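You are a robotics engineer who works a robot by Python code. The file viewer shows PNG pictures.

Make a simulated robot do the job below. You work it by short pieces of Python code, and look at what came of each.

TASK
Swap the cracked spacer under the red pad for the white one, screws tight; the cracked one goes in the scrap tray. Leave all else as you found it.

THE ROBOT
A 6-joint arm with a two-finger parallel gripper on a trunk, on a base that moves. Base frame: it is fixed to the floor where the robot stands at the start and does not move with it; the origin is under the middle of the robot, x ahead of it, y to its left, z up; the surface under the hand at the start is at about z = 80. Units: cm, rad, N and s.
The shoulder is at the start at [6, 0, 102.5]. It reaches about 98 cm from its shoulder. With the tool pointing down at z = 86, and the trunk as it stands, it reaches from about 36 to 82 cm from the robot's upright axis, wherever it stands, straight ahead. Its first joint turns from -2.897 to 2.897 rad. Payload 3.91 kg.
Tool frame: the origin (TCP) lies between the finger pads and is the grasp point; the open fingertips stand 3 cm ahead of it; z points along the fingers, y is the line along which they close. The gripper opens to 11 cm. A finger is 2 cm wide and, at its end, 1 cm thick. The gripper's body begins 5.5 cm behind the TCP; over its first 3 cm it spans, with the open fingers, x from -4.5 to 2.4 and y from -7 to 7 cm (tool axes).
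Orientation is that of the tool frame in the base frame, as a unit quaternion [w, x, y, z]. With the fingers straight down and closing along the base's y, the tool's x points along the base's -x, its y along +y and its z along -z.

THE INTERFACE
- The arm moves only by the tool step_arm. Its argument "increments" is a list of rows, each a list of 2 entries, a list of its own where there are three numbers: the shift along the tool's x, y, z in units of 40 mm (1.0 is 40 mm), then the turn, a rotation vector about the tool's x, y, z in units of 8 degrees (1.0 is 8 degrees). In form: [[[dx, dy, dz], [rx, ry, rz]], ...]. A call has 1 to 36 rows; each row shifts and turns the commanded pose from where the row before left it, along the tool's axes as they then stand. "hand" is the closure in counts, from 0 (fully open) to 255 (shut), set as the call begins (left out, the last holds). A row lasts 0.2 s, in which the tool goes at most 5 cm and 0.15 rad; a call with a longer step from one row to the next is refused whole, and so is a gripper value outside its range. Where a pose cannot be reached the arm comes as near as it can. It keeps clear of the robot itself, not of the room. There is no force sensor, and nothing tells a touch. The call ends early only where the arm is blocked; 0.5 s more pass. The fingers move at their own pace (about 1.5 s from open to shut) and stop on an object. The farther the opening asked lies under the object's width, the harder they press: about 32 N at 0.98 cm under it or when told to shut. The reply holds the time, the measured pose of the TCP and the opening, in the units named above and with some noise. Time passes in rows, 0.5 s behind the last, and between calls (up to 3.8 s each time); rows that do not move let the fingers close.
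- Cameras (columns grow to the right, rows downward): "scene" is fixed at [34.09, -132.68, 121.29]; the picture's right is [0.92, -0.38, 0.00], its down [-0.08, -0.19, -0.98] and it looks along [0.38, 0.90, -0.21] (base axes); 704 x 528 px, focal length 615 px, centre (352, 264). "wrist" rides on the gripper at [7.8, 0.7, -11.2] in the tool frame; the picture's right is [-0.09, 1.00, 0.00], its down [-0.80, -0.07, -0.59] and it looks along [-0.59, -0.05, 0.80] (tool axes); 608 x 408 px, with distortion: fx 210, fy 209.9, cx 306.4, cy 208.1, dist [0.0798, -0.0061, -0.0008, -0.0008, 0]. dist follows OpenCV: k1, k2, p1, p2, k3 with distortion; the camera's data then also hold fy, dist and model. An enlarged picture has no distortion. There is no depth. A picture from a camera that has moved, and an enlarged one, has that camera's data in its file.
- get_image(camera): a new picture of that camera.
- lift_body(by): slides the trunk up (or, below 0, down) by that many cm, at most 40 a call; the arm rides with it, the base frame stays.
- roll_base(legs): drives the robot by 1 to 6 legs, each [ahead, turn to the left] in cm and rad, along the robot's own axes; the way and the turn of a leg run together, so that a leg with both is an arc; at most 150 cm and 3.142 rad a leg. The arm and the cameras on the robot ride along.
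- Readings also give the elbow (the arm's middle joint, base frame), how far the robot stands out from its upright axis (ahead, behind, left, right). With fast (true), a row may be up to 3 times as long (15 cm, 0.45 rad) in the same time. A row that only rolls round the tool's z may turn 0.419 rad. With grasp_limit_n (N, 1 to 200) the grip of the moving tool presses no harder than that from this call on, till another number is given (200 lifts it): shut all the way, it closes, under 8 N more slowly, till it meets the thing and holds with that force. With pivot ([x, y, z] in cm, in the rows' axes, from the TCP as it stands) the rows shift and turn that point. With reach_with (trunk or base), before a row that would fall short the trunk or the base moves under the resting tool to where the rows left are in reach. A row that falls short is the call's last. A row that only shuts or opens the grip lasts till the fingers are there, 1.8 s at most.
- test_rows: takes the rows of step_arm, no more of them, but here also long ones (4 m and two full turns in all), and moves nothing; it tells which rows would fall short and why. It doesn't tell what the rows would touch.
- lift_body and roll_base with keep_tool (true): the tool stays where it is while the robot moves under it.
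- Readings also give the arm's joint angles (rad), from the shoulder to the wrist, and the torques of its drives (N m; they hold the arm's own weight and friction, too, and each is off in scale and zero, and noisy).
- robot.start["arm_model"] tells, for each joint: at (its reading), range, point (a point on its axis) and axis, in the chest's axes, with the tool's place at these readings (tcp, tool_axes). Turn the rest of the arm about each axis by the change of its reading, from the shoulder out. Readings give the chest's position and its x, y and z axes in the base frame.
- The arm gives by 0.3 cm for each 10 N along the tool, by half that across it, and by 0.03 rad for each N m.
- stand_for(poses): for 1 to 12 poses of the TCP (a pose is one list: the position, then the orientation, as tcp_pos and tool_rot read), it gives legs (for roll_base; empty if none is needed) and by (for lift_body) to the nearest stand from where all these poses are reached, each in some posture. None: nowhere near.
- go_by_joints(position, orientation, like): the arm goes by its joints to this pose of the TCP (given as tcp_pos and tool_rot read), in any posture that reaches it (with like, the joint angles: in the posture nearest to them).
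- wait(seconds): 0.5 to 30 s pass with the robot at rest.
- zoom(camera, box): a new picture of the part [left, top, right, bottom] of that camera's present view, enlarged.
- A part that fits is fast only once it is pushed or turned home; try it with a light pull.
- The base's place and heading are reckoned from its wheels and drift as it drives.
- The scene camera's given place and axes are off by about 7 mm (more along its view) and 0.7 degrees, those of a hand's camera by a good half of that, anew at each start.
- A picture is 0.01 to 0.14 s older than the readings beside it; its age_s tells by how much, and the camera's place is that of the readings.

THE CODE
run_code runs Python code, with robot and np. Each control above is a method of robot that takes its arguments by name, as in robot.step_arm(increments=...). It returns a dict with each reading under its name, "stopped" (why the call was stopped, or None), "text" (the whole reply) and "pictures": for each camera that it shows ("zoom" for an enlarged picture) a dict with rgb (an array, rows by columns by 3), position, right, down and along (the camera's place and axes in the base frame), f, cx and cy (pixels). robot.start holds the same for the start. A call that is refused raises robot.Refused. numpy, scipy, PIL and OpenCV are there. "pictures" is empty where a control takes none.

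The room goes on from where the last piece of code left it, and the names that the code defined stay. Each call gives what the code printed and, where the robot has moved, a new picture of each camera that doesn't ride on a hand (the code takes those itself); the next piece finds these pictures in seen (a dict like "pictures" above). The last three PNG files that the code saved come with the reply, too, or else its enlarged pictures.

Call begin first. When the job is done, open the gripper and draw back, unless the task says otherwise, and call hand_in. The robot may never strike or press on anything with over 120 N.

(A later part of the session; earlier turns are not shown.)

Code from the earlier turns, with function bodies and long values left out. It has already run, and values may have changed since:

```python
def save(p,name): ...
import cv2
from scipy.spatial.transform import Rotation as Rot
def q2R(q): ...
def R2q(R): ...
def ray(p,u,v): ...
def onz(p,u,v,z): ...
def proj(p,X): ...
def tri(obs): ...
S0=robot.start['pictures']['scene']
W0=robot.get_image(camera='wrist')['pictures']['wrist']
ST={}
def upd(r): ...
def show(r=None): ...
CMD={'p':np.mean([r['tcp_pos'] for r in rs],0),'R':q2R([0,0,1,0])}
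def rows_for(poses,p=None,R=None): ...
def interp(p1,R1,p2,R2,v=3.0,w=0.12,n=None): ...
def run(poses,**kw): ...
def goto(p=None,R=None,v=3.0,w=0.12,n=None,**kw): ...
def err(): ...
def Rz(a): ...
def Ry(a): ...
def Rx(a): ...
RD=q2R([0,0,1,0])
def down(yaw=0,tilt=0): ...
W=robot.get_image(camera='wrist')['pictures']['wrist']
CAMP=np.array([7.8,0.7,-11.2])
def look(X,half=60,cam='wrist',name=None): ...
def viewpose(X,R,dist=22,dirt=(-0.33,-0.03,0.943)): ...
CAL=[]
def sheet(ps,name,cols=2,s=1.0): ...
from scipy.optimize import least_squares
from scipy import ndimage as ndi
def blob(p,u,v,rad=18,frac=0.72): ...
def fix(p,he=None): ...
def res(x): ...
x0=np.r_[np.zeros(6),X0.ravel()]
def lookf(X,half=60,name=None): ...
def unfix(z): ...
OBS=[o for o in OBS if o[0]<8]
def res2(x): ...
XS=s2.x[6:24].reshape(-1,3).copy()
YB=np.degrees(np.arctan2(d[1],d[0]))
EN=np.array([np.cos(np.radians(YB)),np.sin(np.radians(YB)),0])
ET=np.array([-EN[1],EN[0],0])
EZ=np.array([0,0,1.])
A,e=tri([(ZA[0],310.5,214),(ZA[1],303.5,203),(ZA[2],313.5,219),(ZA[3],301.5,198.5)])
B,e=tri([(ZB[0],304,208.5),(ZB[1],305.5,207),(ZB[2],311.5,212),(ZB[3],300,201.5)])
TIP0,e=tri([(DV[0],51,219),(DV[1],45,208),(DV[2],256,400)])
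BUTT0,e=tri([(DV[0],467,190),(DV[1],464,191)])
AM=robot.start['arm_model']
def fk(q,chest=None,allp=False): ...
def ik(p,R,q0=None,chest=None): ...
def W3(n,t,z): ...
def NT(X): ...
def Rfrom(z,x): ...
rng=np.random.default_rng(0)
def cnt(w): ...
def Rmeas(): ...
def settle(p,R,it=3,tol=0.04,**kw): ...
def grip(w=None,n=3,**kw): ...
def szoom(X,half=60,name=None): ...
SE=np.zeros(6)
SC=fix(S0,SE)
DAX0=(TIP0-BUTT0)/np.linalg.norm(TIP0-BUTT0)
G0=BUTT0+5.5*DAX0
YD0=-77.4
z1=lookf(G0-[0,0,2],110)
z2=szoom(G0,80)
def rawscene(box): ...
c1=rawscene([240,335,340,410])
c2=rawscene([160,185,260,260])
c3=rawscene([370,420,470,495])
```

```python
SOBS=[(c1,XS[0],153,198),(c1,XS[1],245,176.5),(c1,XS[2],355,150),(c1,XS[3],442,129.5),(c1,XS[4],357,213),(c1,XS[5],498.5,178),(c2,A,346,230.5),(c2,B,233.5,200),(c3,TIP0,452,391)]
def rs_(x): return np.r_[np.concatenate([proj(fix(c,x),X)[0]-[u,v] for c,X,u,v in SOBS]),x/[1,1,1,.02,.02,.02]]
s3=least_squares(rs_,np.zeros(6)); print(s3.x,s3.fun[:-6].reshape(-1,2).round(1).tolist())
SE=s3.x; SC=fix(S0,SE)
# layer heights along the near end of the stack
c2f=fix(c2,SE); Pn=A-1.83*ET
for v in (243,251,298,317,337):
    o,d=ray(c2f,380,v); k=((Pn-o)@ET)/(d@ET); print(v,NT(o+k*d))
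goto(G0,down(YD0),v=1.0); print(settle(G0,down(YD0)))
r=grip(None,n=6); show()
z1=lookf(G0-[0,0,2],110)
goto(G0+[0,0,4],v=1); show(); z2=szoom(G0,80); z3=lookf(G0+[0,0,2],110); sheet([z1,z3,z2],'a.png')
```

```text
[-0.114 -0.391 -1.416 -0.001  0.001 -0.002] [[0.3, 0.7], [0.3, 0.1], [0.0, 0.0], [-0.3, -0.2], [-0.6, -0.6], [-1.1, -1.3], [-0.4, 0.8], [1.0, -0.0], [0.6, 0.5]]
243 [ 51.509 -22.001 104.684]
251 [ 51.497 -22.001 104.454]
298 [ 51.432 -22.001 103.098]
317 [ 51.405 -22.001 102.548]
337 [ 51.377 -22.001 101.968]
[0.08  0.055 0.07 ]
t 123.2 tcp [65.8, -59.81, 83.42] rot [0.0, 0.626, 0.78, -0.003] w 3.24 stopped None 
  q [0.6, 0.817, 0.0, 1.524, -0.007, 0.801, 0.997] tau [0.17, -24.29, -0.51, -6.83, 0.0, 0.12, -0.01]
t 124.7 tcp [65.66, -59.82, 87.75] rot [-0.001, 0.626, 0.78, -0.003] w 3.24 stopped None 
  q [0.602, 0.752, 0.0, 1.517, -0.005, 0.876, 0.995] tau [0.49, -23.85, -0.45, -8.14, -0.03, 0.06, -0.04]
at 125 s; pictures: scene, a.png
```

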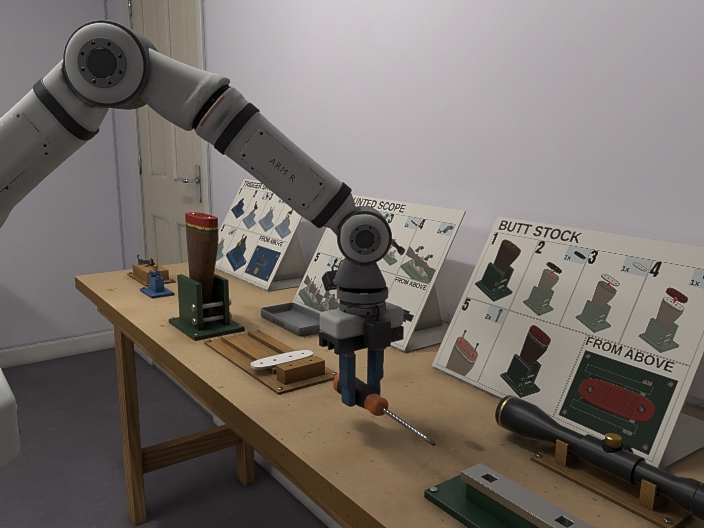

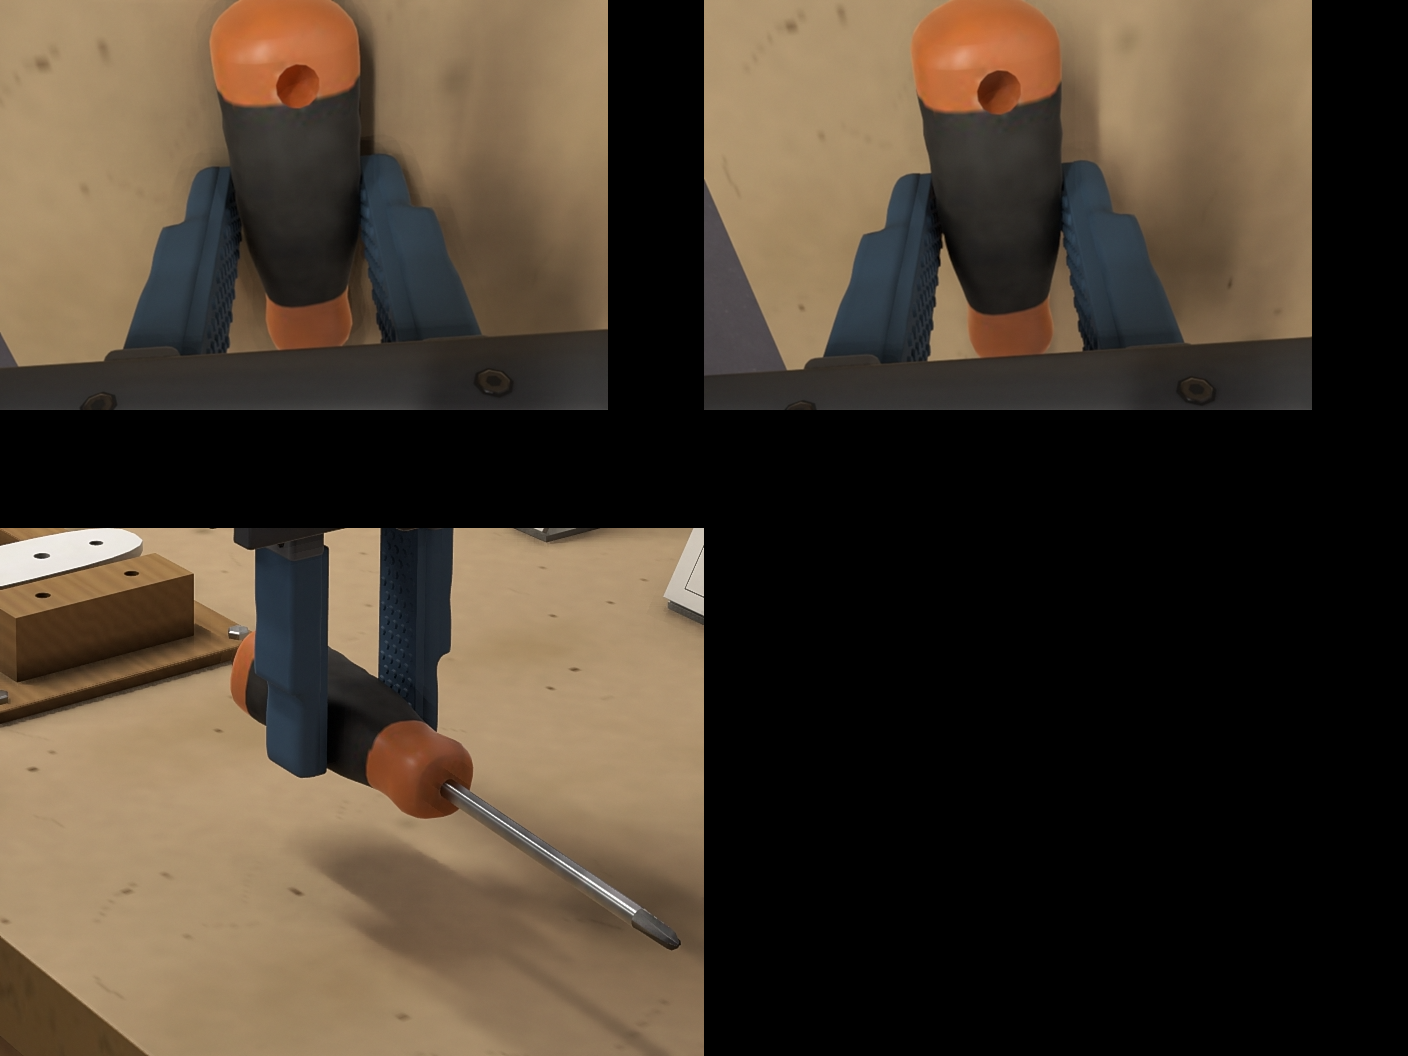

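```python
G1=W3(44.4,-68,83.45)
goto(G1+[0,0,5]); goto(G1+[0,0,5],down(YB)); settle(G1+[0,0,5],down(YB))
goto(CMD['p']-[0,0,4],v=1); print(settle(G1+[0,0,1],down(YB)))
goto(CMD['p']-[0,0,1.0],v=0.25); show()
grip(3.6,n=4); grip(6,n=4)
z2=szoom(G1,90)
goto(CMD['p']+[0,0,8],v=1.5)
z1=lookf(G1+2*EN-[0,0,2],130)
sheet([z1,z2],'a.png')
```

```text
[-0.019 -0.171 -0.05 ]
t 135.3 tcp [59.23, -55.66, 83.57] rot [-0.001, -0.118, 0.993, -0.001] w 3.24 stopped None 
  q [0.571, 0.675, 0.0, 1.82, -0.003, 0.646, -0.565] tau [0.54, -21.43, -0.42, -6.22, 0.0, -0.04, 0.0]
at 139 s; pictures: scene, a.png
```

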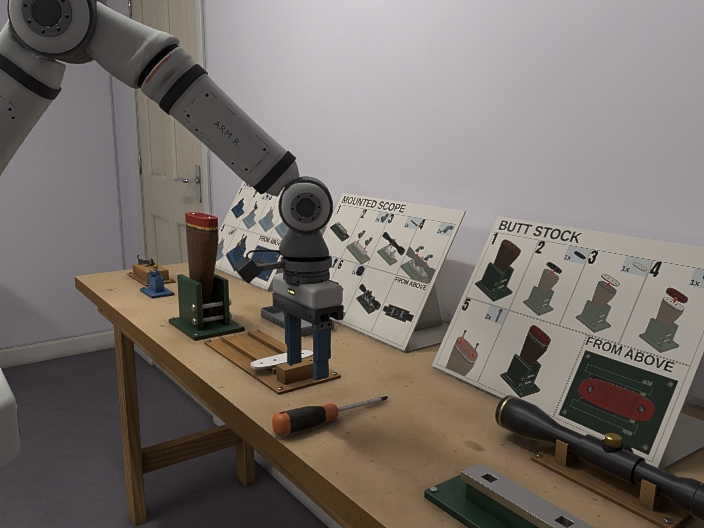

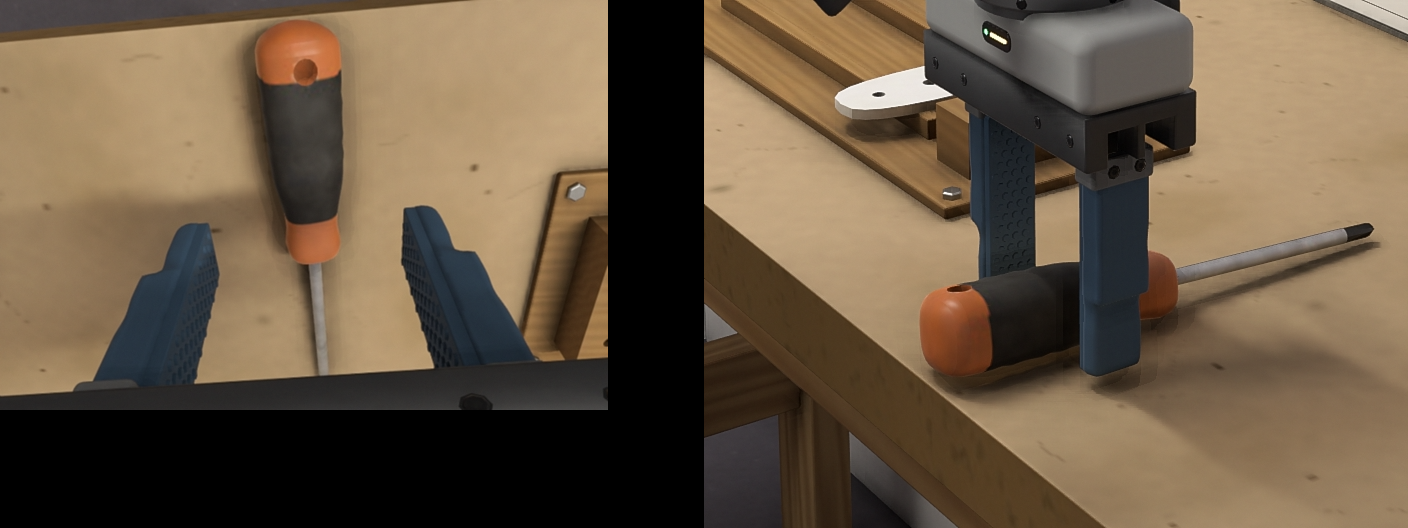

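```python
DCN=W3(49,-68,81.3)
R=down(YB,15); goto(viewpose(DCN,R,34),R); robot.wait(seconds=0.5)
d1=lookf(DCN,110); d1a=lookf(W3(56,-68,81),45); d1b=lookf(W3(43,-68,81.5),55)
d2=szoom(DCN,62); d2t=szoom(W3(58,-68,81),30)
sheet([d1a,d1b,d1],'a.png'); save(d2,'b.png'); save(d2t,'c.png')
```

```text
at 141 s; pictures: scene, a.png, b.png, c.png
```

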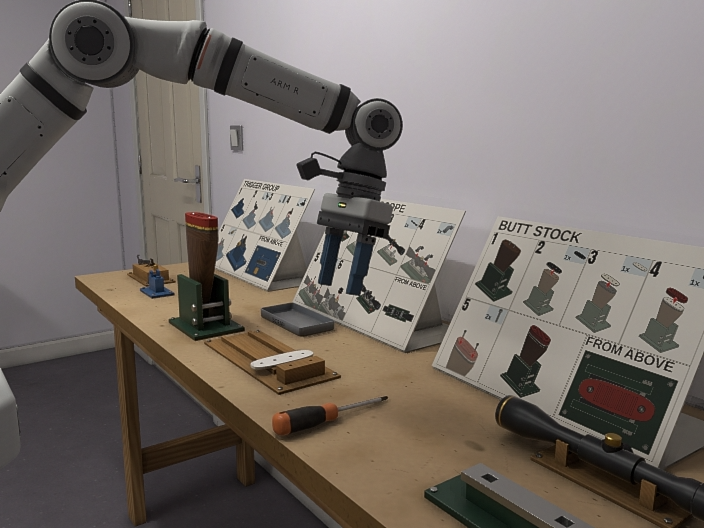

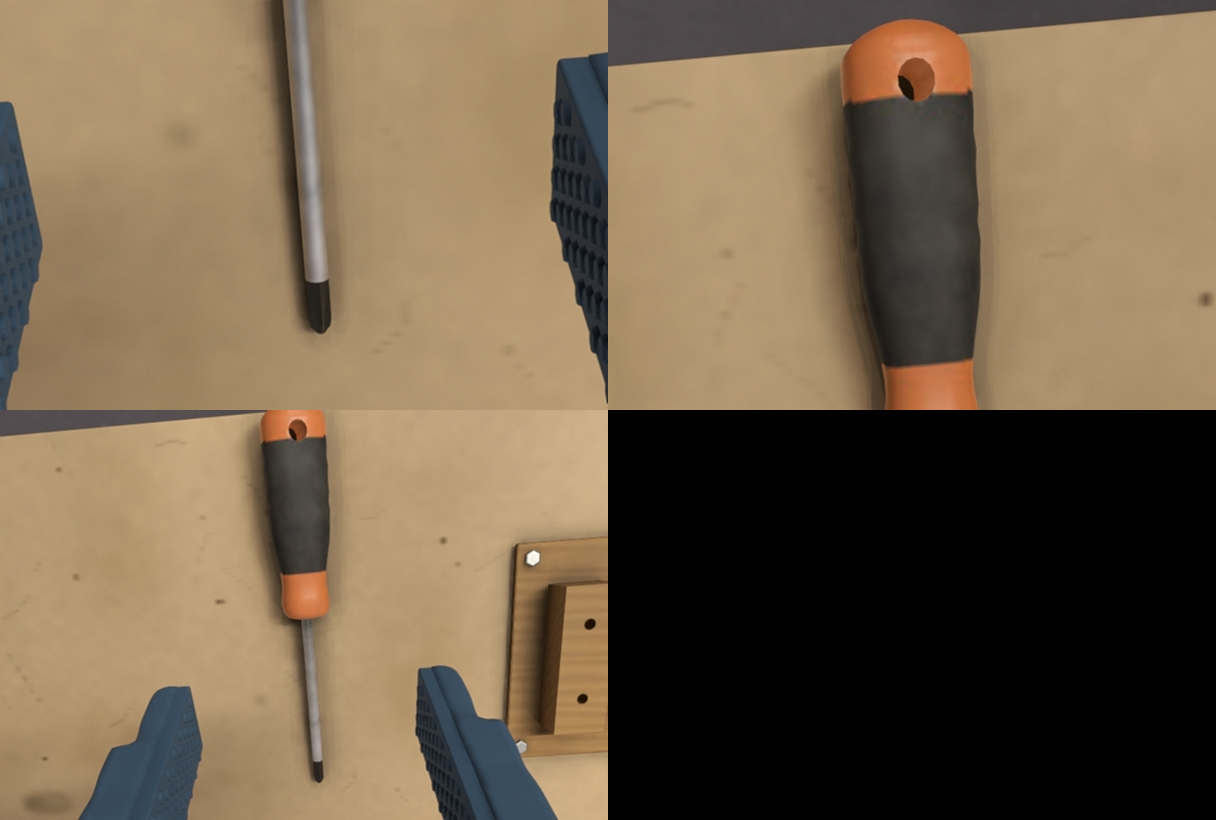

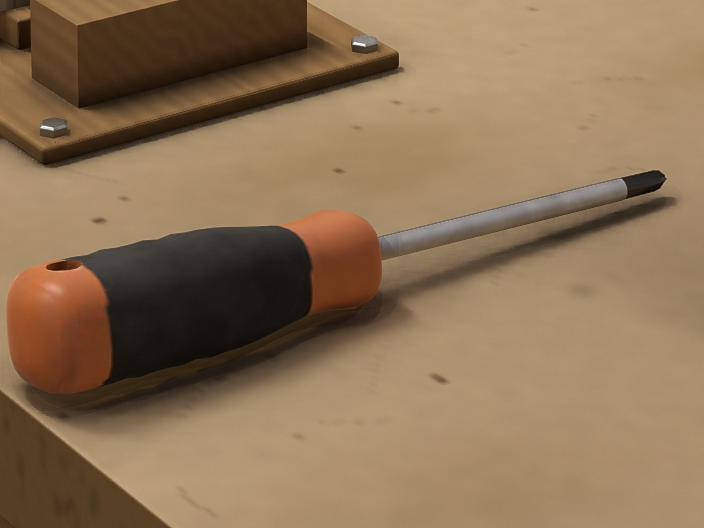

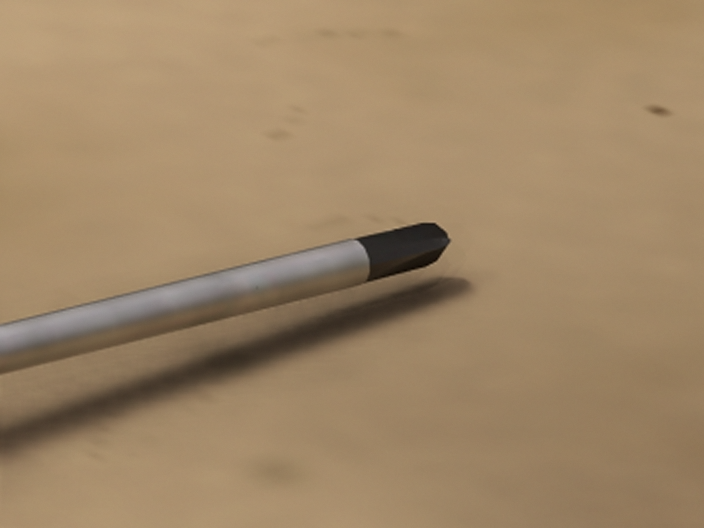

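```python
def plane(obs):
    ds=[];
    for p,u,v in obs: o,d=ray(p,u,v); ds.append(d)
    U,S,Vt=np.linalg.svd(np.array(ds)); n=Vt[-1]; return n,o,np.array(ds)@n
def line2(o1,o2):
    n1,c1_,e1=plane(o1); n2,c2_,e2=plane(o2); a=np.cross(n1,n2); a/=np.linalg.norm(a)
    X=np.linalg.solve(np.array([n1,n2,a]),[n1@c1_,n2@c2_,a@c1_]); print('plane res',e1*1000,e2*1000); return X,a
def online(X,a,p,u,v):
    o,d=ray(p,u,v); k=np.linalg.lstsq(np.stack([a,-d],1),o-X,rcond=None)[0]; return X+k[0]*a
X,a=line2([(d1a,296,0),(d1a,317.5,281),(d1b,300,100),(d1b,320.5,360)],[(d2,100,320),(d2,383,248),(d2,624,189),(d2t,0,349),(d2t,363,260)])
if a@EN<0:a=-a
TIP1=online(X,a,d1a,320,333); BUTT1=online(X,a,d1b,300,19); print(NT(TIP1),NT(online(X,a,d2t,450,240)),NT(BUTT1),NT(a),np.linalg.norm(TIP1-BUTT1))
DAX1=a
RH=Rfrom(DAX1,EZ); GH=BUTT1+4.0*DAX1
PRE=GH-9*DAX1+[0,0,14]
q1,e=ik(PRE,RH,[0.87,1.03,0,2.24,2.27,1.61,-0.1]); print(q1,e)
q0,e=ik(W3(40,-70,108),down(YB)); print(q0,e)
for k in np.linspace(0,1,9):
    q=q0+(q1-q0)*k; p,R=fk(q); print(NT(p),'z',NT(R[:,2]),'cam',NT(p+R@CAMP),'wrist',NT(fk(q,allp=True)[5]))
```

```text
plane res [-0.29  -0.024 -0.221  0.528] [-0.145  0.152 -0.205  0.22  -0.023]
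[ 59.668 -67.812  80.755] [ 59.758 -67.812  80.75 ] [ 39.108 -67.893  81.991] [ 0.998  0.004 -0.06 ] 20.597460532661664
[1.121 0.57  0.    2.477 2.014 1.47  0.086] 1.499694968465195e-14
[ 0.655  0.295  0.     1.678  0.     1.168 -0.651] 1.8375777865267747e-14
[ 40. -70. 108.] z [-0. -0. -1.] cam [ 32.2 -69.3 119.2] wrist [ 40.    -70.001 128.5  ]
[ 38.422 -66.253 103.623] z [ 0.033  0.278 -0.96 ] cam [ 30.686 -66.75  114.878] wrist [ 37.739 -71.955 123.302]
[ 37.551 -62.821 100.929] z [ 0.127  0.512 -0.849] cam [ 29.729 -64.325 112.033] wrist [ 34.94  -73.317 118.342]
[ 37.377 -60.309  99.568] z [ 0.276  0.67  -0.689] cam [ 29.302 -62.601 110.352] wrist [ 31.718 -74.036 113.701]
[ 37.658 -59.161  99.063] z [ 0.461  0.728 -0.507] cam [ 29.162 -61.969 109.392] wrist [ 28.198 -74.089 109.45 ]
[ 37.975 -59.575  98.892] z [ 0.657  0.678 -0.33 ] cam [ 28.911 -62.551 108.678] wrist [ 24.51  -73.473 105.655]
[ 37.81  -61.46   98.577] z [ 0.831  0.525 -0.185] cam [ 28.102 -64.173 107.804] wrist [ 20.778 -72.216 102.373]
[ 36.657 -64.439  97.765] z [ 0.953  0.289 -0.092] cam [ 26.344 -66.406 106.514] wrist [ 17.123 -70.365  99.65 ]
[ 34.117 -67.913  96.291] z [ 0.998  0.004 -0.06 ] cam [ 23.409 -68.654 104.749] wrist [ 13.655 -67.991  97.521]
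at 141 s; pictures: none, as the robot has not moved
```

```python
def jpath(qa,qb,pa,Ra,pb,Rb,n=24):
    out=[]
    fa,FA=fk(qa); fb,FB=fk(qb)
    for k in range(1,n+1):
        s=k/n; s=s*s*(3-2*s)*.5+s*.5
        p,R=fk(qa+(qb-qa)*s)
        dp=(1-s)*(pa-fa)+s*(pb-fb); w=(1-s)*Rot.from_matrix(Ra@FA.T).as_rotvec()+s*Rot.from_matrix(Rb@FB.T).as_rotvec()
        U,_,Vt=np.linalg.svd(Rot.from_rotvec(w).as_matrix()@R); out.append((p+dp,U@Vt))
    return out
QD,QH=q0.copy(),q1.copy(); PD=W3(40,-70,108); PH=PRE.copy(); RH0=RH.copy()
goto(PD,down(YB)); show()
r=run(jpath(QD,QH,PD,down(YB),PH,RH0,28)); show(); print(err())
if not r['stopped']:
    r=goto(GH-9*DAX1,RH,v=2); print(settle(GH-9*DAX1,RH)); show()
    z1=lookf(GH,120); z2=szoom(GH-4*DAX1,90); sheet([z1,z2],'a.png')
```

```text
t 142.6 tcp [55.11, -58.64, 108.12] rot [0.0, -0.118, 0.993, -0.002] w 5.96 stopped None 
  q [0.656, 0.29, 0.0, 1.686, -0.003, 1.166, -0.653] tau [0.1, -16.73, -0.3, -9.14, -0.09, 0.08, 0.05]
t 148.6 tcp [48.96, -58.19, 96.46] rot [-0.083, 0.722, 0.089, 0.681] w 5.96 stopped None 
  q [1.129, 0.569, 0.0, 2.477, 2.004, 1.471, 0.086] tau [0.76, -16.67, -0.5, -2.7, 0.0, 1.09, -0.06]
(array([-0.103, -0.148,  0.169]), array([-0.001, -0.002,  0.004]))
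[0.013 0.008 0.031]
t 152.5 tcp [49.05, -58.05, 82.26] rot [-0.084, 0.725, 0.087, 0.678] w 5.96 stopped None 
  q [1.122, 1.009, 0.0, 2.335, 2.021, 1.593, -0.18] tau [0.36, -20.31, -0.59, 0.49, -0.15, 1.07, -0.05]
at 152 s; pictures: scene, a.png
```

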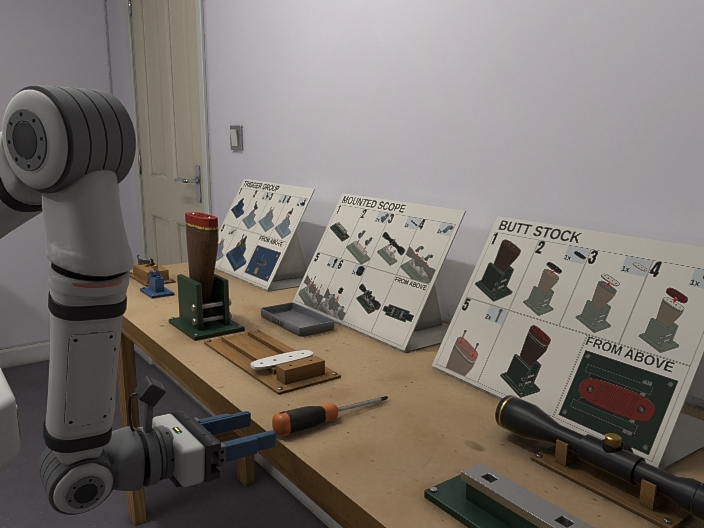

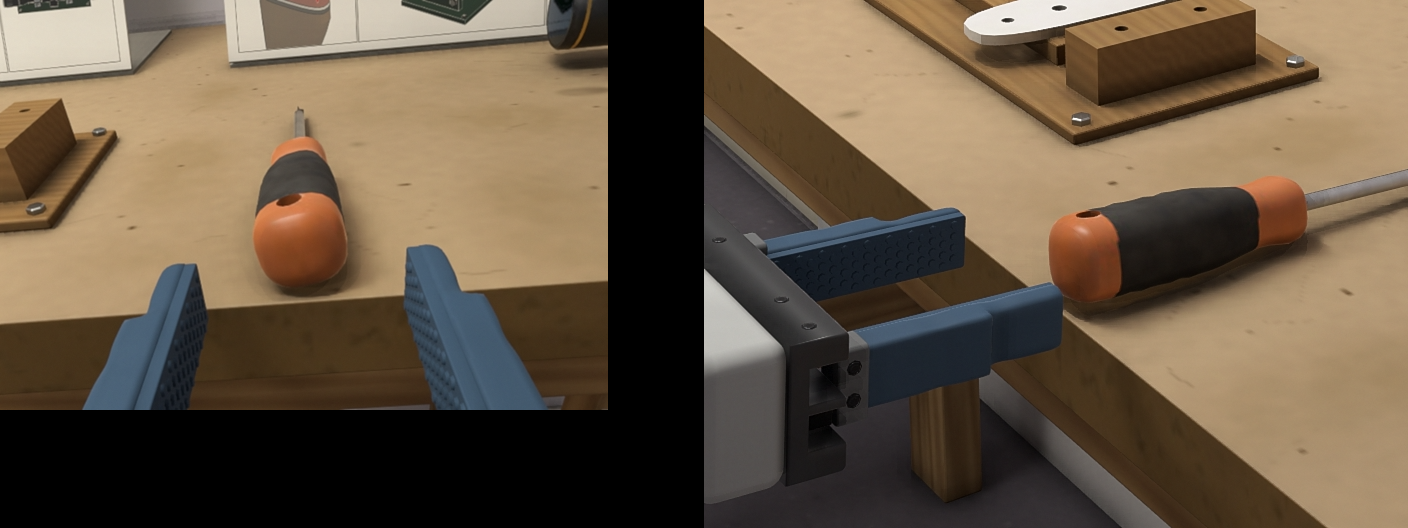

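```python
def overlay(p,lines=(),pts=(),col=(0,255,0)):
    im=np.ascontiguousarray(np.asarray(p['rgb']).astype(np.uint8)).copy()
    for L in lines:
        uv=proj(p,np.array(L))
        for a_,b_ in zip(uv[:-1],uv[1:]): cv2.line(im,tuple(int(round(x*16)) for x in a_),tuple(int(round(x*16)) for x in b_),col,1,cv2.LINE_AA,4)
    for X in pts:
        u,v=proj(p,X)[0]; cv2.circle(im,(int(round(u*16)),int(round(v*16))),32,(0,255,255),1,cv2.LINE_AA,4)
    return im
def T(x): return ST['p']+ST['R']@np.asarray(x,float)
def fingerlines():
    w=ST['r']['width']/2
    return [[T([1,s*w,-3]),T([1,s*w,3]),T([-1,s*w,3]),T([-1,s*w,-3])] for s in (1,-1)]
goto(GH-4*DAX1,RH,v=1); print(settle(GH-4*DAX1,RH))
z1=lookf(GH,90); z2=szoom(GH+4*DAX1,80)
L=fingerlines()+[[T([0,0,-3]),T([0,0,20.6])]]
save({'rgb':overlay(z1,L,[BUTT1,TIP1])},'a.png'); save({'rgb':overlay(z2,L,[BUTT1,TIP1])},'b.png')
```

```text
[ 0.011 -0.105 -0.019]
at 156 s; pictures: scene, a.png, b.png
```

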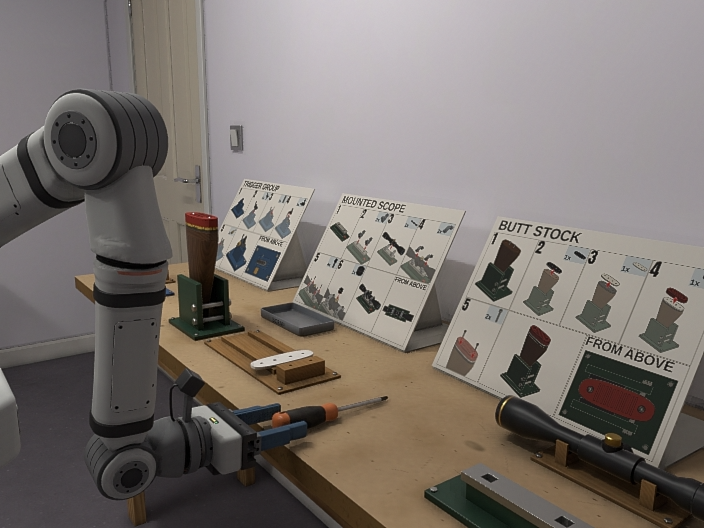

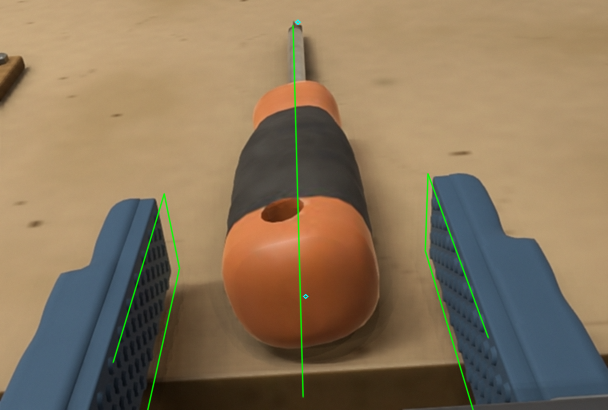

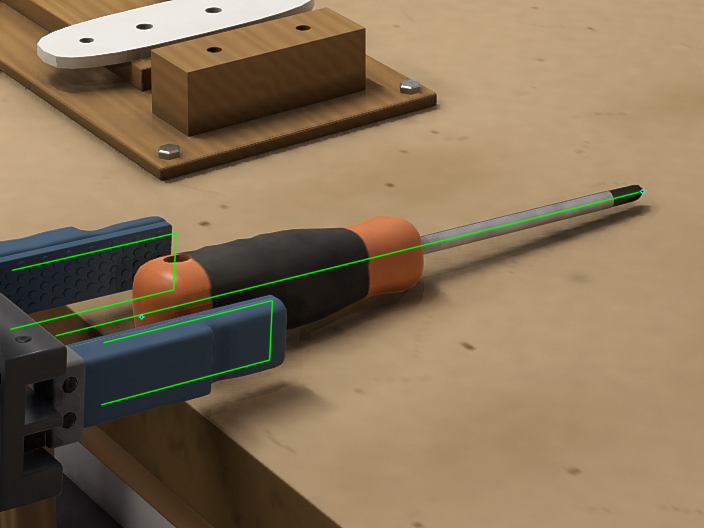

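```python
GH2=GH-[0,0,0.08]
goto(CMD['p']+4*DAX1-[0,0,0.08],v=0.7); print(settle(GH2,RH)); show()
grip(4.0,n=3); r=grip(None,n=6); show()
GHC=(CMD['p'].copy(),CMD['R'].copy()); GHM=(ST['p'].copy(),ST['R'].copy())
goto(CMD['p']+[0,0,4],v=1); show()
z1=lookf(T([0,0,6]),70); z2=szoom(T([0,0,7]),70)
L=fingerlines()+[[T([0,0,-3]),T([0,0,16.6])]]
save({'rgb':overlay(z1,L)},'a.png'); save({'rgb':overlay(z2,L)},'b.png')
```

```text
[-0.031 -0.016 -0.009]
t 158.6 tcp [57.82, -55.89, 81.68] rot [-0.082, 0.722, 0.088, 0.681] w 5.96 stopped None 
  q [0.899, 1.025, 0.0, 2.201, 2.241, 1.566, -0.068] tau [0.35, -21.36, -0.63, -0.75, -0.04, 1.09, -0.03]
t 161.6 tcp [57.74, -55.78, 81.65] rot [-0.082, 0.722, 0.088, 0.681] w 3.27 stopped None 
  q [0.901, 1.023, 0.0, 2.204, 2.241, 1.566, -0.07] tau [0.49, -20.9, -0.36, -0.93, -0.16, 1.04, -0.01]
t 162.9 tcp [57.78, -55.88, 85.73] rot [-0.082, 0.723, 0.088, 0.68] w 3.27 stopped None 
  q [0.899, 0.909, 0.0, 2.257, 2.241, 1.525, -0.021] tau [0.68, -20.71, -0.55, -1.36, -0.12, 1.23, 0.01]
at 163 s; pictures: scene, a.png, b.png
```

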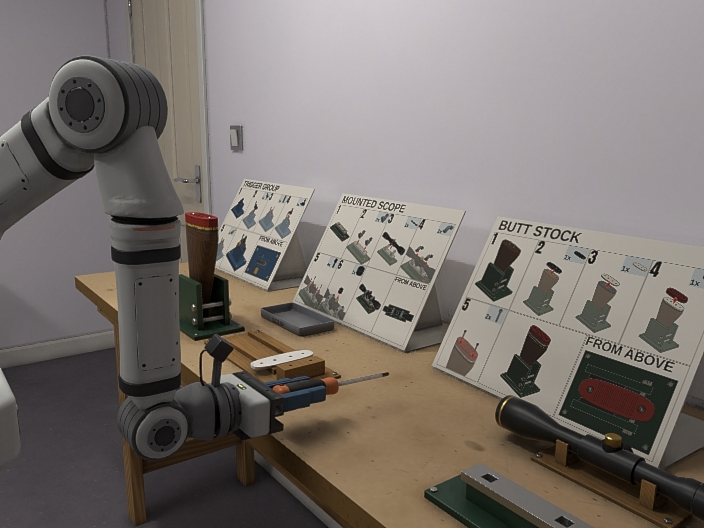

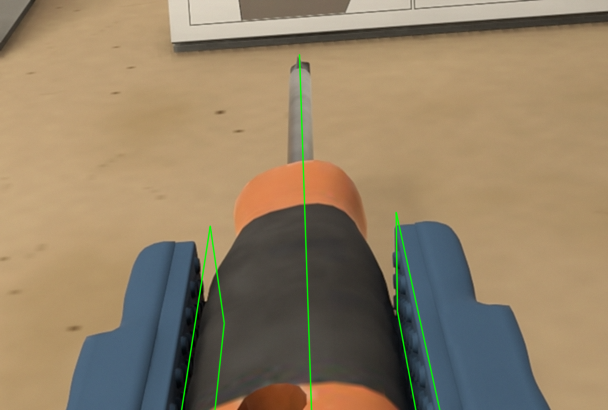

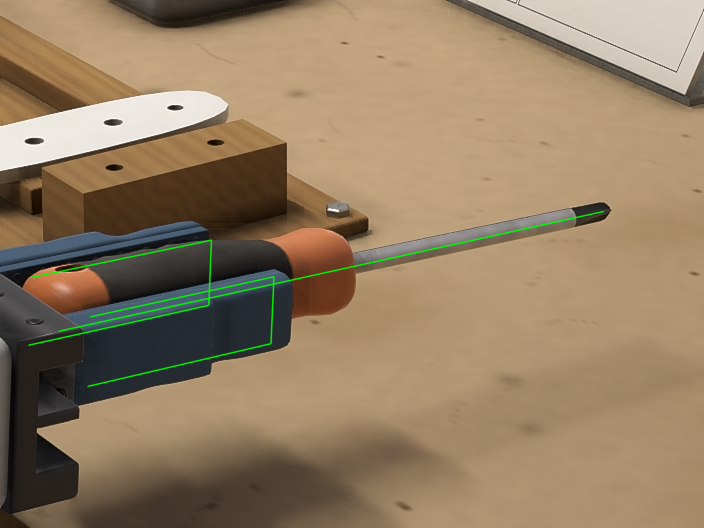

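```python
goto(PH,RH0,v=2)
r=run(jpath(QH,QD,PH,RH0,PD,down(YB),28)); show()
PC=W3(45,-60,122)
goto(PC,down(YB)); 
TC=[]
for yaw in (-135,-90,-45,0,45,90,135):
    R=down(YB+yaw-20); r=goto(PC,R,w=0.3); settle(PC,R,it=1)
    z=szoom(T([0,0,14]),30); z['tcp']=ST['p'].copy(); z['Rt']=ST['R'].copy(); TC.append(z); print(yaw,r['joint angles'],r['stopped'])
sheet([c['rgb'][:,230:480] for c in TC],'a.png',cols=7,s=0.8)
z1=lookf(T([0,0,16.6]),25,'b.png')
```

```text
t 171.0 tcp [55.02, -58.94, 108.22] rot [0.0, -0.117, 0.993, 0.0] w 3.27 stopped None 
  q [0.661, 0.29, 0.0, 1.682, 0.0, 1.169, -0.654] tau [0.54, -17.62, -0.35, -8.87, 0.08, 0.0, -0.09]
-135 [0.436, 0.223, 0.0, 1.391, 0.002, 1.527, 2.271] None
-90 [0.436, 0.225, 0.0, 1.391, 0.0, 1.525, 1.489] None
-45 [0.436, 0.222, 0.0, 1.395, 0.0, 1.524, 0.703] None
0 [0.435, 0.223, 0.0, 1.396, 0.0, 1.522, -0.079] None
45 [0.436, 0.223, 0.0, 1.393, 0.002, 1.527, -0.867] None
90 [0.436, 0.225, 0.0, 1.391, 0.0, 1.529, -1.651] None
135 [0.435, 0.222, 0.0, 1.395, -0.002, 1.524, -2.438] None
at 187 s; pictures: scene, a.png, b.png
```

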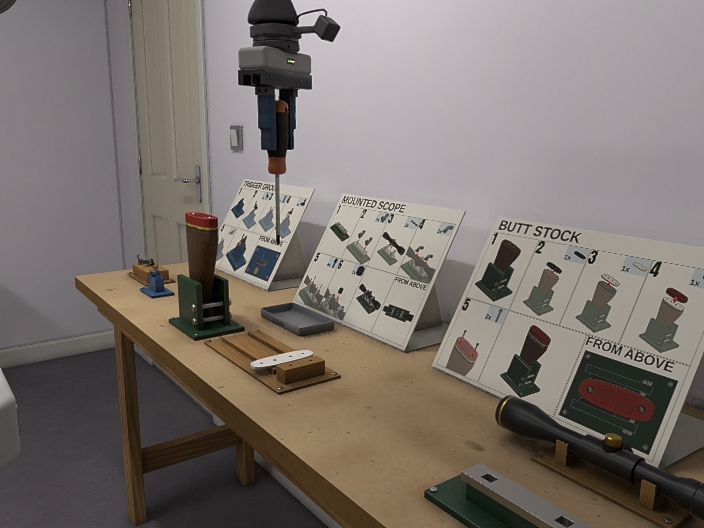

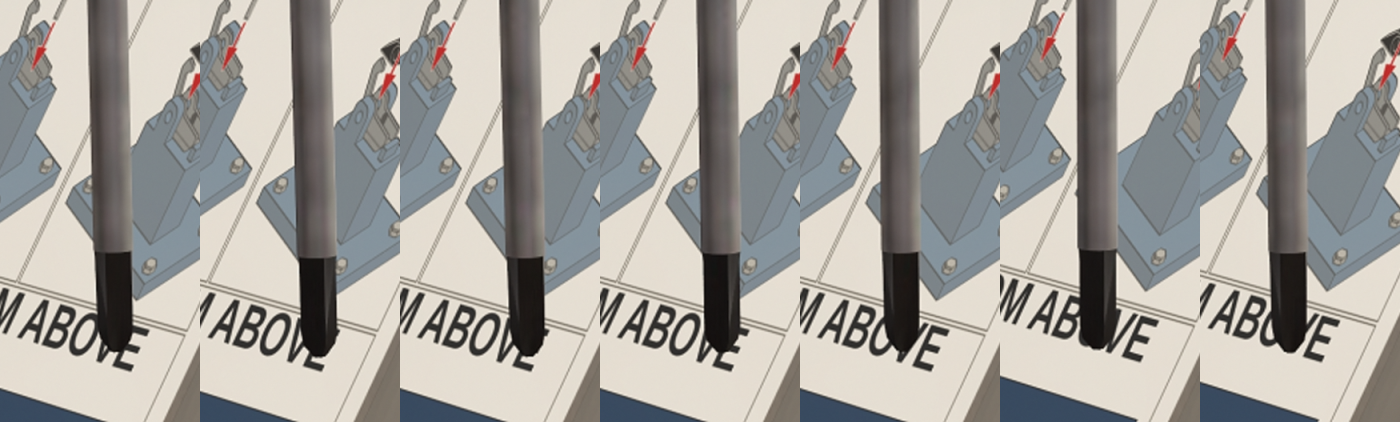

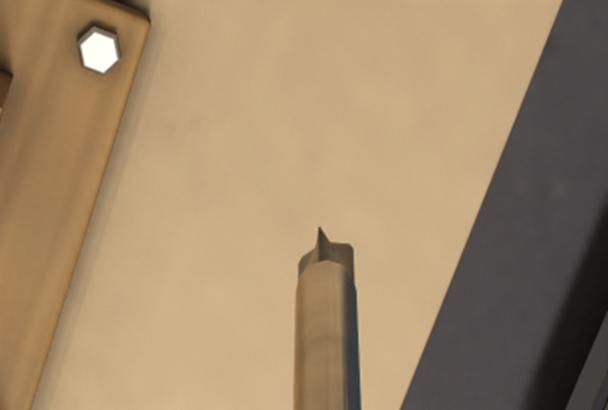

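```python
def shaft_fit(z):
    g=np.asarray(z['rgb']).astype(float).mean(2); bg=np.median(g[:,list(range(0,120))+list(range(584,704))],axis=1)[:,None]
    dk=np.clip(1-g/bg,0,1); m=dk>0.18
    lab,n=ndi.label(m); k=np.argmax(np.bincount(lab[5][lab[5]>0])); m=ndi.binary_fill_holes(lab==k)
    vs=np.where(m.any(1))[0]; vb=vs.max(); cs=[]
    for v in range(5,vb-60,4):
        x=np.where(m[v])[0]; cs.append((v,(x.min()+x.max())/2))
    cs=np.array(cs); pf=np.polyfit(cs[:,0],cs[:,1],1)
    return (np.polyval(pf,5),5),(np.polyval(pf,vb),vb)
def tipcal(PC=None,yaws=(135,90,45,0,-45,-90,-135)):
    PC=W3(42,-68,131) if PC is None else PC
    TC=[]
    for yaw in yaws:
        R=down(YB+yaw-20); r=goto(PC,R,w=0.3 if TC else 0.12); robot.wait(seconds=0.5); upd(robot.wait(seconds=0.5))
        z=szoom(T([0,0,13.8]),42); z['tcp']=ST['p'].copy(); z['Rt']=ST['R'].copy(); TC.append(z)
    F=[shaft_fit(z) for z in TC]
    def f(x):
        out=[]
        for z,(a_,b_) in zip(TC,F):
            tip=z['tcp']+z['Rt']@x[:3]; up=z['tcp']+z['Rt']@(x[:3]-6*np.array([x[3],x[4],1]))
            t_,u_=proj(z,np.array([tip,up]))+[x[5],0]
            uu=t_[0]+(u_[0]-t_[0])*(a_[1]-t_[1])/(u_[1]-t_[1])
            out+= [t_[0]-b_[0],t_[1]-b_[1],uu-a_[0]]
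        return np.array(out)
    s=least_squares(f,[0,0,16.6,0,0,0]); print('tip',s.x[:3],'slope',s.x[3:5],'du',s.x[5],'px/cm',TC[0]['f']/np.linalg.norm(PC-SC['position'])); print(s.fun.reshape(-1,3).round(1).tolist())
    return s.x,TC
xt,TC=tipcal()
sheet([c['rgb'][:,230:480] for c in TC],'a.png',cols=7,s=0.8)
```

```text
tip [-0.194  0.148 16.222] slope [-0.001  0.011] du 11.1832758033361 px/cm 63.23829585309585
[[-0.3, -4.7, -3.3], [7.4, -4.4, 4.8], [-3.2, 2.2, -4.4], [0.8, -2.9, -0.1], [-3.3, 3.5, -5.5], [9.8, -1.7, 7.8], [-3.6, 7.8, -6.8]]
at 201 s; pictures: scene, a.png
```

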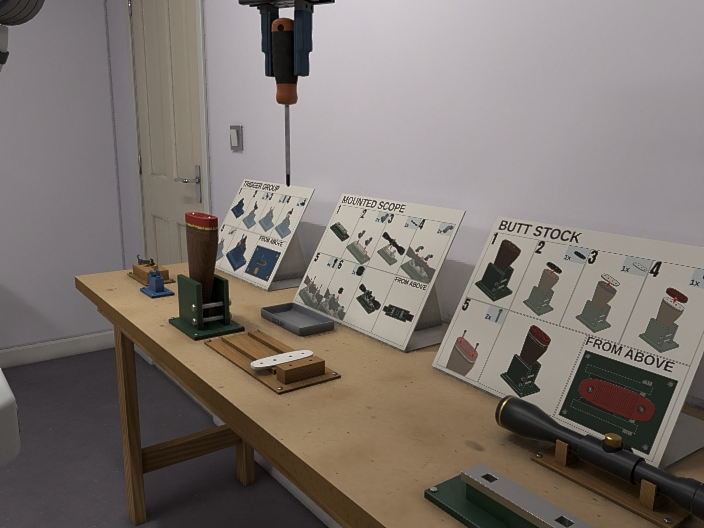

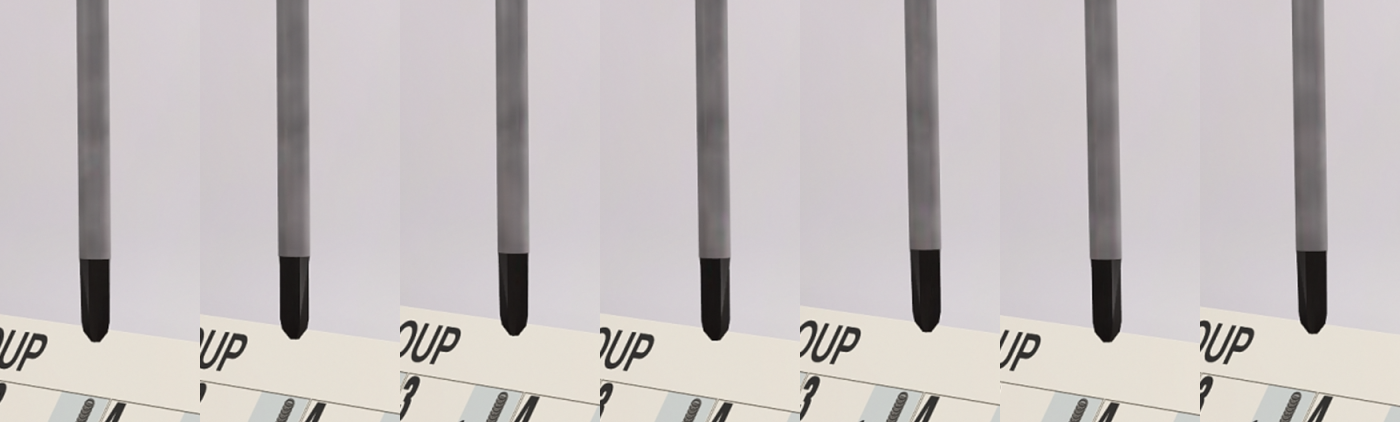

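```python
PCc=W3(42,-68,131)
for z in TC:
    a_,b_=shaft_fit(z); o,d=ray(z,*b_); dist=np.linalg.norm(PCc-[0,0,16.3]-o); X=o+d*dist-(PCc-[0,0,16.3])
    m=z['tcp']+z['Rt']@[0,0,16.3]-(PCc-[0,0,16.3])
    print('seen right,z',round(X@z['right'],3),round(X[2],3),' read tip',round(m@z['right'],3),round(m[2],3),' tcp',z['tcp']-PCc,'tilt',z['Rt'][:2,2])
```

```text
seen right,z -0.142 0.272  read tip -0.063 0.28  tcp [-0.128 -0.058  0.28 ] tilt [ 0.002 -0.001]
seen right,z -0.163 0.319  read tip -0.023 0.31  tcp [-0.098 -0.098  0.31 ] tilt [ 0.001 -0.001]
seen right,z -0.042 0.25  read tip -0.227 0.14  tcp [-0.278 -0.138  0.14 ] tilt [-0.002 -0.001]
seen right,z 0.123 0.301  read tip -0.18 0.27  tcp [-0.208 -0.138  0.27 ] tilt [-0.002  0.002]
seen right,z 0.206 0.325  read tip -0.252 0.2  tcp [-0.248 -0.018  0.2  ] tilt [-0.001  0.003]
seen right,z 0.22 0.254  read tip 0.033 0.23  tcp [ 0.052 -0.148  0.23 ] tilt [-0.004  0.002]
seen right,z 0.068 0.295  read tip -0.162 0.13  tcp [-0.128 -0.118  0.13 ] tilt [-0.004  0.005]
at 201 s; pictures: none, as the robot has not moved
```

```python
SPo=onz(W,282,168,82.1)
CP=[(viewpose(SPo,down(y,t),d),down(y,t)) for y,t,d in [(13,0,24),(13,20,24),(13,-20,28),(60,0,24),(105,0,24),(-30,0,24),(-75,0,24),(13,0,34)]]
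CP+=[(np.array(p,float),down(y,t)) for p,y,t,h in [([62,-45,96],13,0,95),([60,-22,100],13,0,85),([70,-31,97],13,0,95),([52,-36,98],13,0,85),([61,-33.5,88],13,0,110),([62,-33,112],13,0,55),([58,-42,96],60,10,95),([67,-27,97],-30,0,95)]]
Wst=W0; C0=RD.T@np.stack([W0['right'],W0['down'],W0['along']],1); U,_,Vt=np.linalg.svd(C0); C0=U@Vt; T0=RD.T@(W0['position']-np.array([41.25,11.81,120.8])); print(T0)
def camfrom(z,p,R,he):
    q=dict(z); q['position']=p+R@(T0+C0@he[:3]); C=R@C0@Rot.from_rotvec(he[3:6]).as_matrix(); q['right'],q['down'],q['along']=C.T; return q
def res3(x):
    P=[camfrom(c,*CP[i],x[:6]) for i,c in enumerate(CAL)]; X=x[6:].reshape(-1,3)
    return np.concatenate([proj(P[i],X[j])[0]-[u,v] for i,j,u,v in OBS])
s=least_squares(res3,x0); print('rms',np.sqrt(np.mean(s.fun**2))); print(s.x[:3],np.degrees(s.x[3:6])); print(s.x[6:].reshape(-1,3)); print(s.x[6:].reshape(-1,3)-XS)
f=s.fun.reshape(-1,2)
for i in range(16):
    c=CAL[i]; n=camfrom(c,*CP[i],np.zeros(6)); Cm=np.stack([c['right'],c['down'],c['along']],1); Cn=np.stack([n['right'],n['down'],n['along']],1)
    print(i,np.round(np.mean([f[k] for k,o in enumerate(OBS) if o[0]==i],0),1),'read-cmd',c['position']-n['position'],Rot.from_matrix(Cm@Cn.T).as_rotvec()*1000)
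```

```text
[  7.78   0.71 -11.06]
rms 2.3327985752122222
[-0.447  0.157 -0.426] [ 0.021  1.119 -0.262]
[[ 58.246 -34.072  81.767]
 [ 60.747 -33.452  81.818]
 [ 63.851 -32.684  81.84 ]
 [ 66.371 -32.059  81.855]
 [ 61.844 -39.589  82.877]
 [ 65.736 -38.634  82.855]]
[[ 0.187 -0.021 -0.645]
 [ 0.16  -0.011 -0.59 ]
 [ 0.157  0.01  -0.569]
 [ 0.145  0.026 -0.548]
 [ 0.195 -0.037 -0.635]
 [ 0.204 -0.019 -0.662]]
0 [-2.1 -1.2] read-cmd [-0.317  0.003  0.187] [ 1.    -3.529 -3.315]
1 [-3.8 -1.4] read-cmd [-0.41  -0.156  0.331] [ 0.21   0.017 -2.411]
2 [-2.4 -1.6] read-cmd [-0.188 -0.     0.283] [ 1.424 -1.268 -0.448]
3 [0.9 1.2] read-cmd [-0.168 -0.054  0.337] [ 2.432  3.475 -2.083]
4 [ 0.5 -1.7] read-cmd [ 0.018 -0.21   0.247] [-1.809  7.143  1.502]
5 [-0.1  0.4] read-cmd [-0.252  0.052  0.217] [-2.432 -1.47   2.414]
6 [ 1.  -0.6] read-cmd [-0.292  0.093  0.437] [ 3.166 -2.749 -0.245]
7 [-1.5  4.5] read-cmd [-0.242 -0.007  0.383] [ 0.495 -3.398  3.767]
8 [3.1 0.8] read-cmd [-0.48   0.048  0.44 ] [ 1.408 -3.612  2.747]
9 [-2.   0.1] read-cmd [-0.44  -0.072  0.45 ] [ 0.722 -2.733  1.549]
10 [-0.9  6.4] read-cmd [-0.17  -0.082  0.38 ] [1.248 0.465 3.947]
11 [-0.3  0.5] read-cmd [-0.4   -0.032  0.38 ] [ 2.452 -0.933  0.98 ]
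12 [ 3.9 -1.1] read-cmd [-0.3   -0.062  0.23 ] [ 0.98  -0.807  2.527]
13 [ 2.5 -2.6] read-cmd [-0.57   0.098  0.17 ] [1.814 1.012 2.122]
14 [3.5 0.9] read-cmd [-0.204 -0.043  0.347] [ 2.826  3.324 -0.71 ]
15 [-0.5 -3.4] read-cmd [-0.417  0.095  0.38 ] [ 2.176 -2.892 -0.336]
at 201 s; pictures: none, as the robot has not moved
```

```python
def tipfit(TC,PCc,yaws=(135,90,45,0,-45,-90,-135)):
    M=[];y=[];y2=[]
    for z,yaw in zip(TC,yaws):
        a_,b_=shaft_fit(z); R=down(YB+yaw-20); out=[]
        for uv in (a_,b_):
            o,d=ray(z,*uv); k=((PCc-o)[:2]@d[:2])/(d[:2]@d[:2]); out.append(o+k*d-PCc)
        hd=np.r_[(PCc-o)[:2],0]; hd/=np.linalg.norm(hd); rt=np.array([hd[1],-hd[0],0])
        M.append([R[:,0]@rt,R[:,1]@rt,1]); y.append(out[1]@rt); y2.append((out[1]-out[0])@rt/(out[0][2]-out[1][2]))
    M=np.array(M); x=np.linalg.lstsq(M,y,rcond=None)[0]; x2=np.linalg.lstsq(M,y2,rcond=None)[0]
    print('tip xy',x,'res',M@x-y,'slope',x2,'res',M@x2-y2); return x[:2],x2[:2]
txy,tsl=tipfit(TC,PCc)
TIPT=np.r_[txy,16.5]
AXT=np.r_[tsl,1]; AXT/=np.linalg.norm(AXT)
RC=Rot.align_vectors([[0,0,1]],[AXT])[0].as_matrix()   # RC@AXT = z
def dpose(tip,yaw):
    R=down(yaw)@RC; return np.asarray(tip)-R@TIPT,R
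goto(W3(45,-45,127),down(3.5))
goto(*dpose(A+[0,0,3],3.5)); TP=A+[0,0,1.0]; goto(*dpose(TP,3.5),v=1); show(); print(err())
def see(X,name='a.png',hs=22,hw=22,extra=()):
    z1=lookf(X,hw); z2=szoom(X,hs); sheet([z1,z2]+list(extra),name); return z1,z2
z1,z2=see(A+[0,0,.5])
```

```text
tip xy [-0.119  0.159  0.028] res [-0.02   0.012  0.006 -0.009  0.007 -0.017  0.02 ] slope [-0.003  0.007 -0.007] res [-0.002  0.001  0.001 -0.    -0.001 -0.     0.001]
t 209.0 tcp [54.23, -7.79, 122.52] rot [0.0, -0.029, 1.0, -0.003] w 3.27 stopped None 
  q [-0.354, 0.365, 0.0, 1.183, -0.003, 1.597, 0.536] tau [0.56, -19.42, -0.61, -9.19, -0.01, 0.01, -0.05]
(array([-0.255, -0.134,  0.181]), array([ 0.002, -0.002, -0.003]))
at 209 s; pictures: scene, a.png
```

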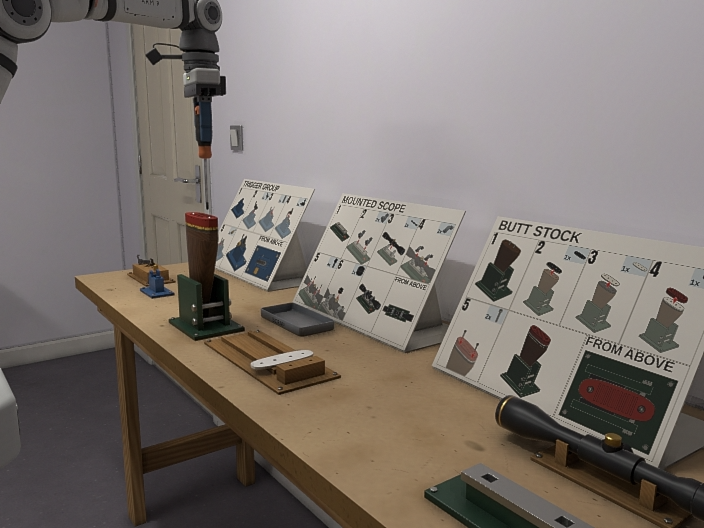

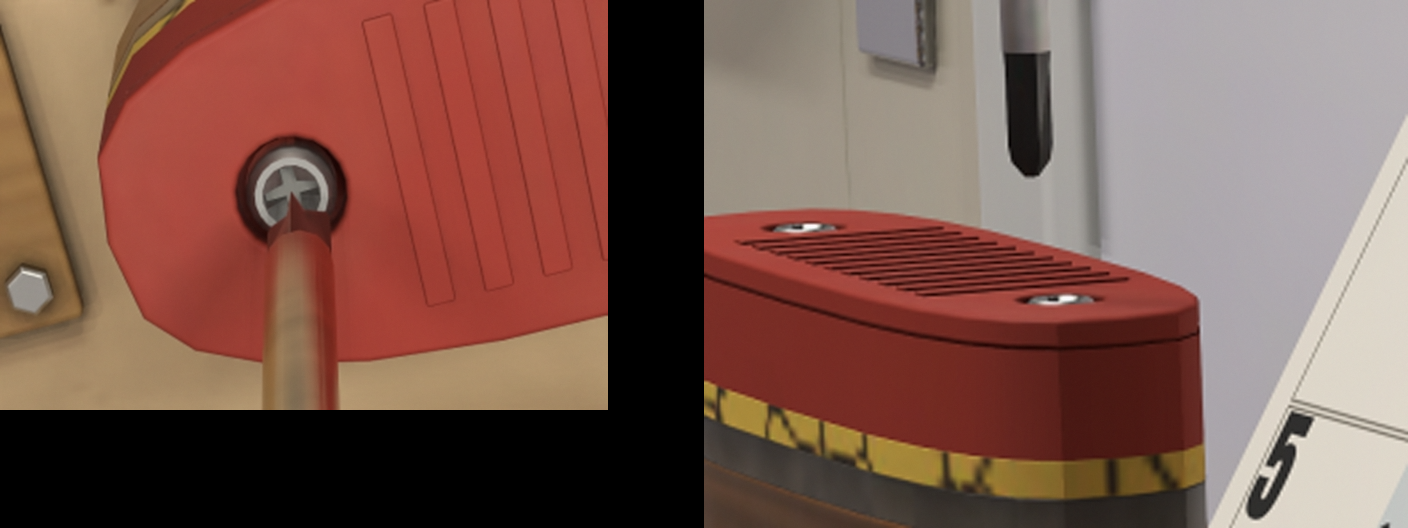

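```python
TIPT[2]=15.92
AC=A+[0.32,-0.03,0]
goto(*dpose(AC+[0,0,0.3],3.5),v=0.4); show(); print(err())
z1,z2=see(A+[0,0,.5])
```

```text
t 210.2 tcp [54.59, -7.84, 121.41] rot [-0.001, -0.029, 1.0, -0.003] w 3.27 stopped None 
  q [-0.349, 0.368, 0.0, 1.215, -0.003, 1.564, 0.531] tau [-0.24, -19.43, -0.27, -9.14, -0.05, -0.05, -0.04]
(array([-0.213, -0.149,  0.351]), array([ 0.001, -0.   , -0.003]))
at 210 s; pictures: scene, a.png
```

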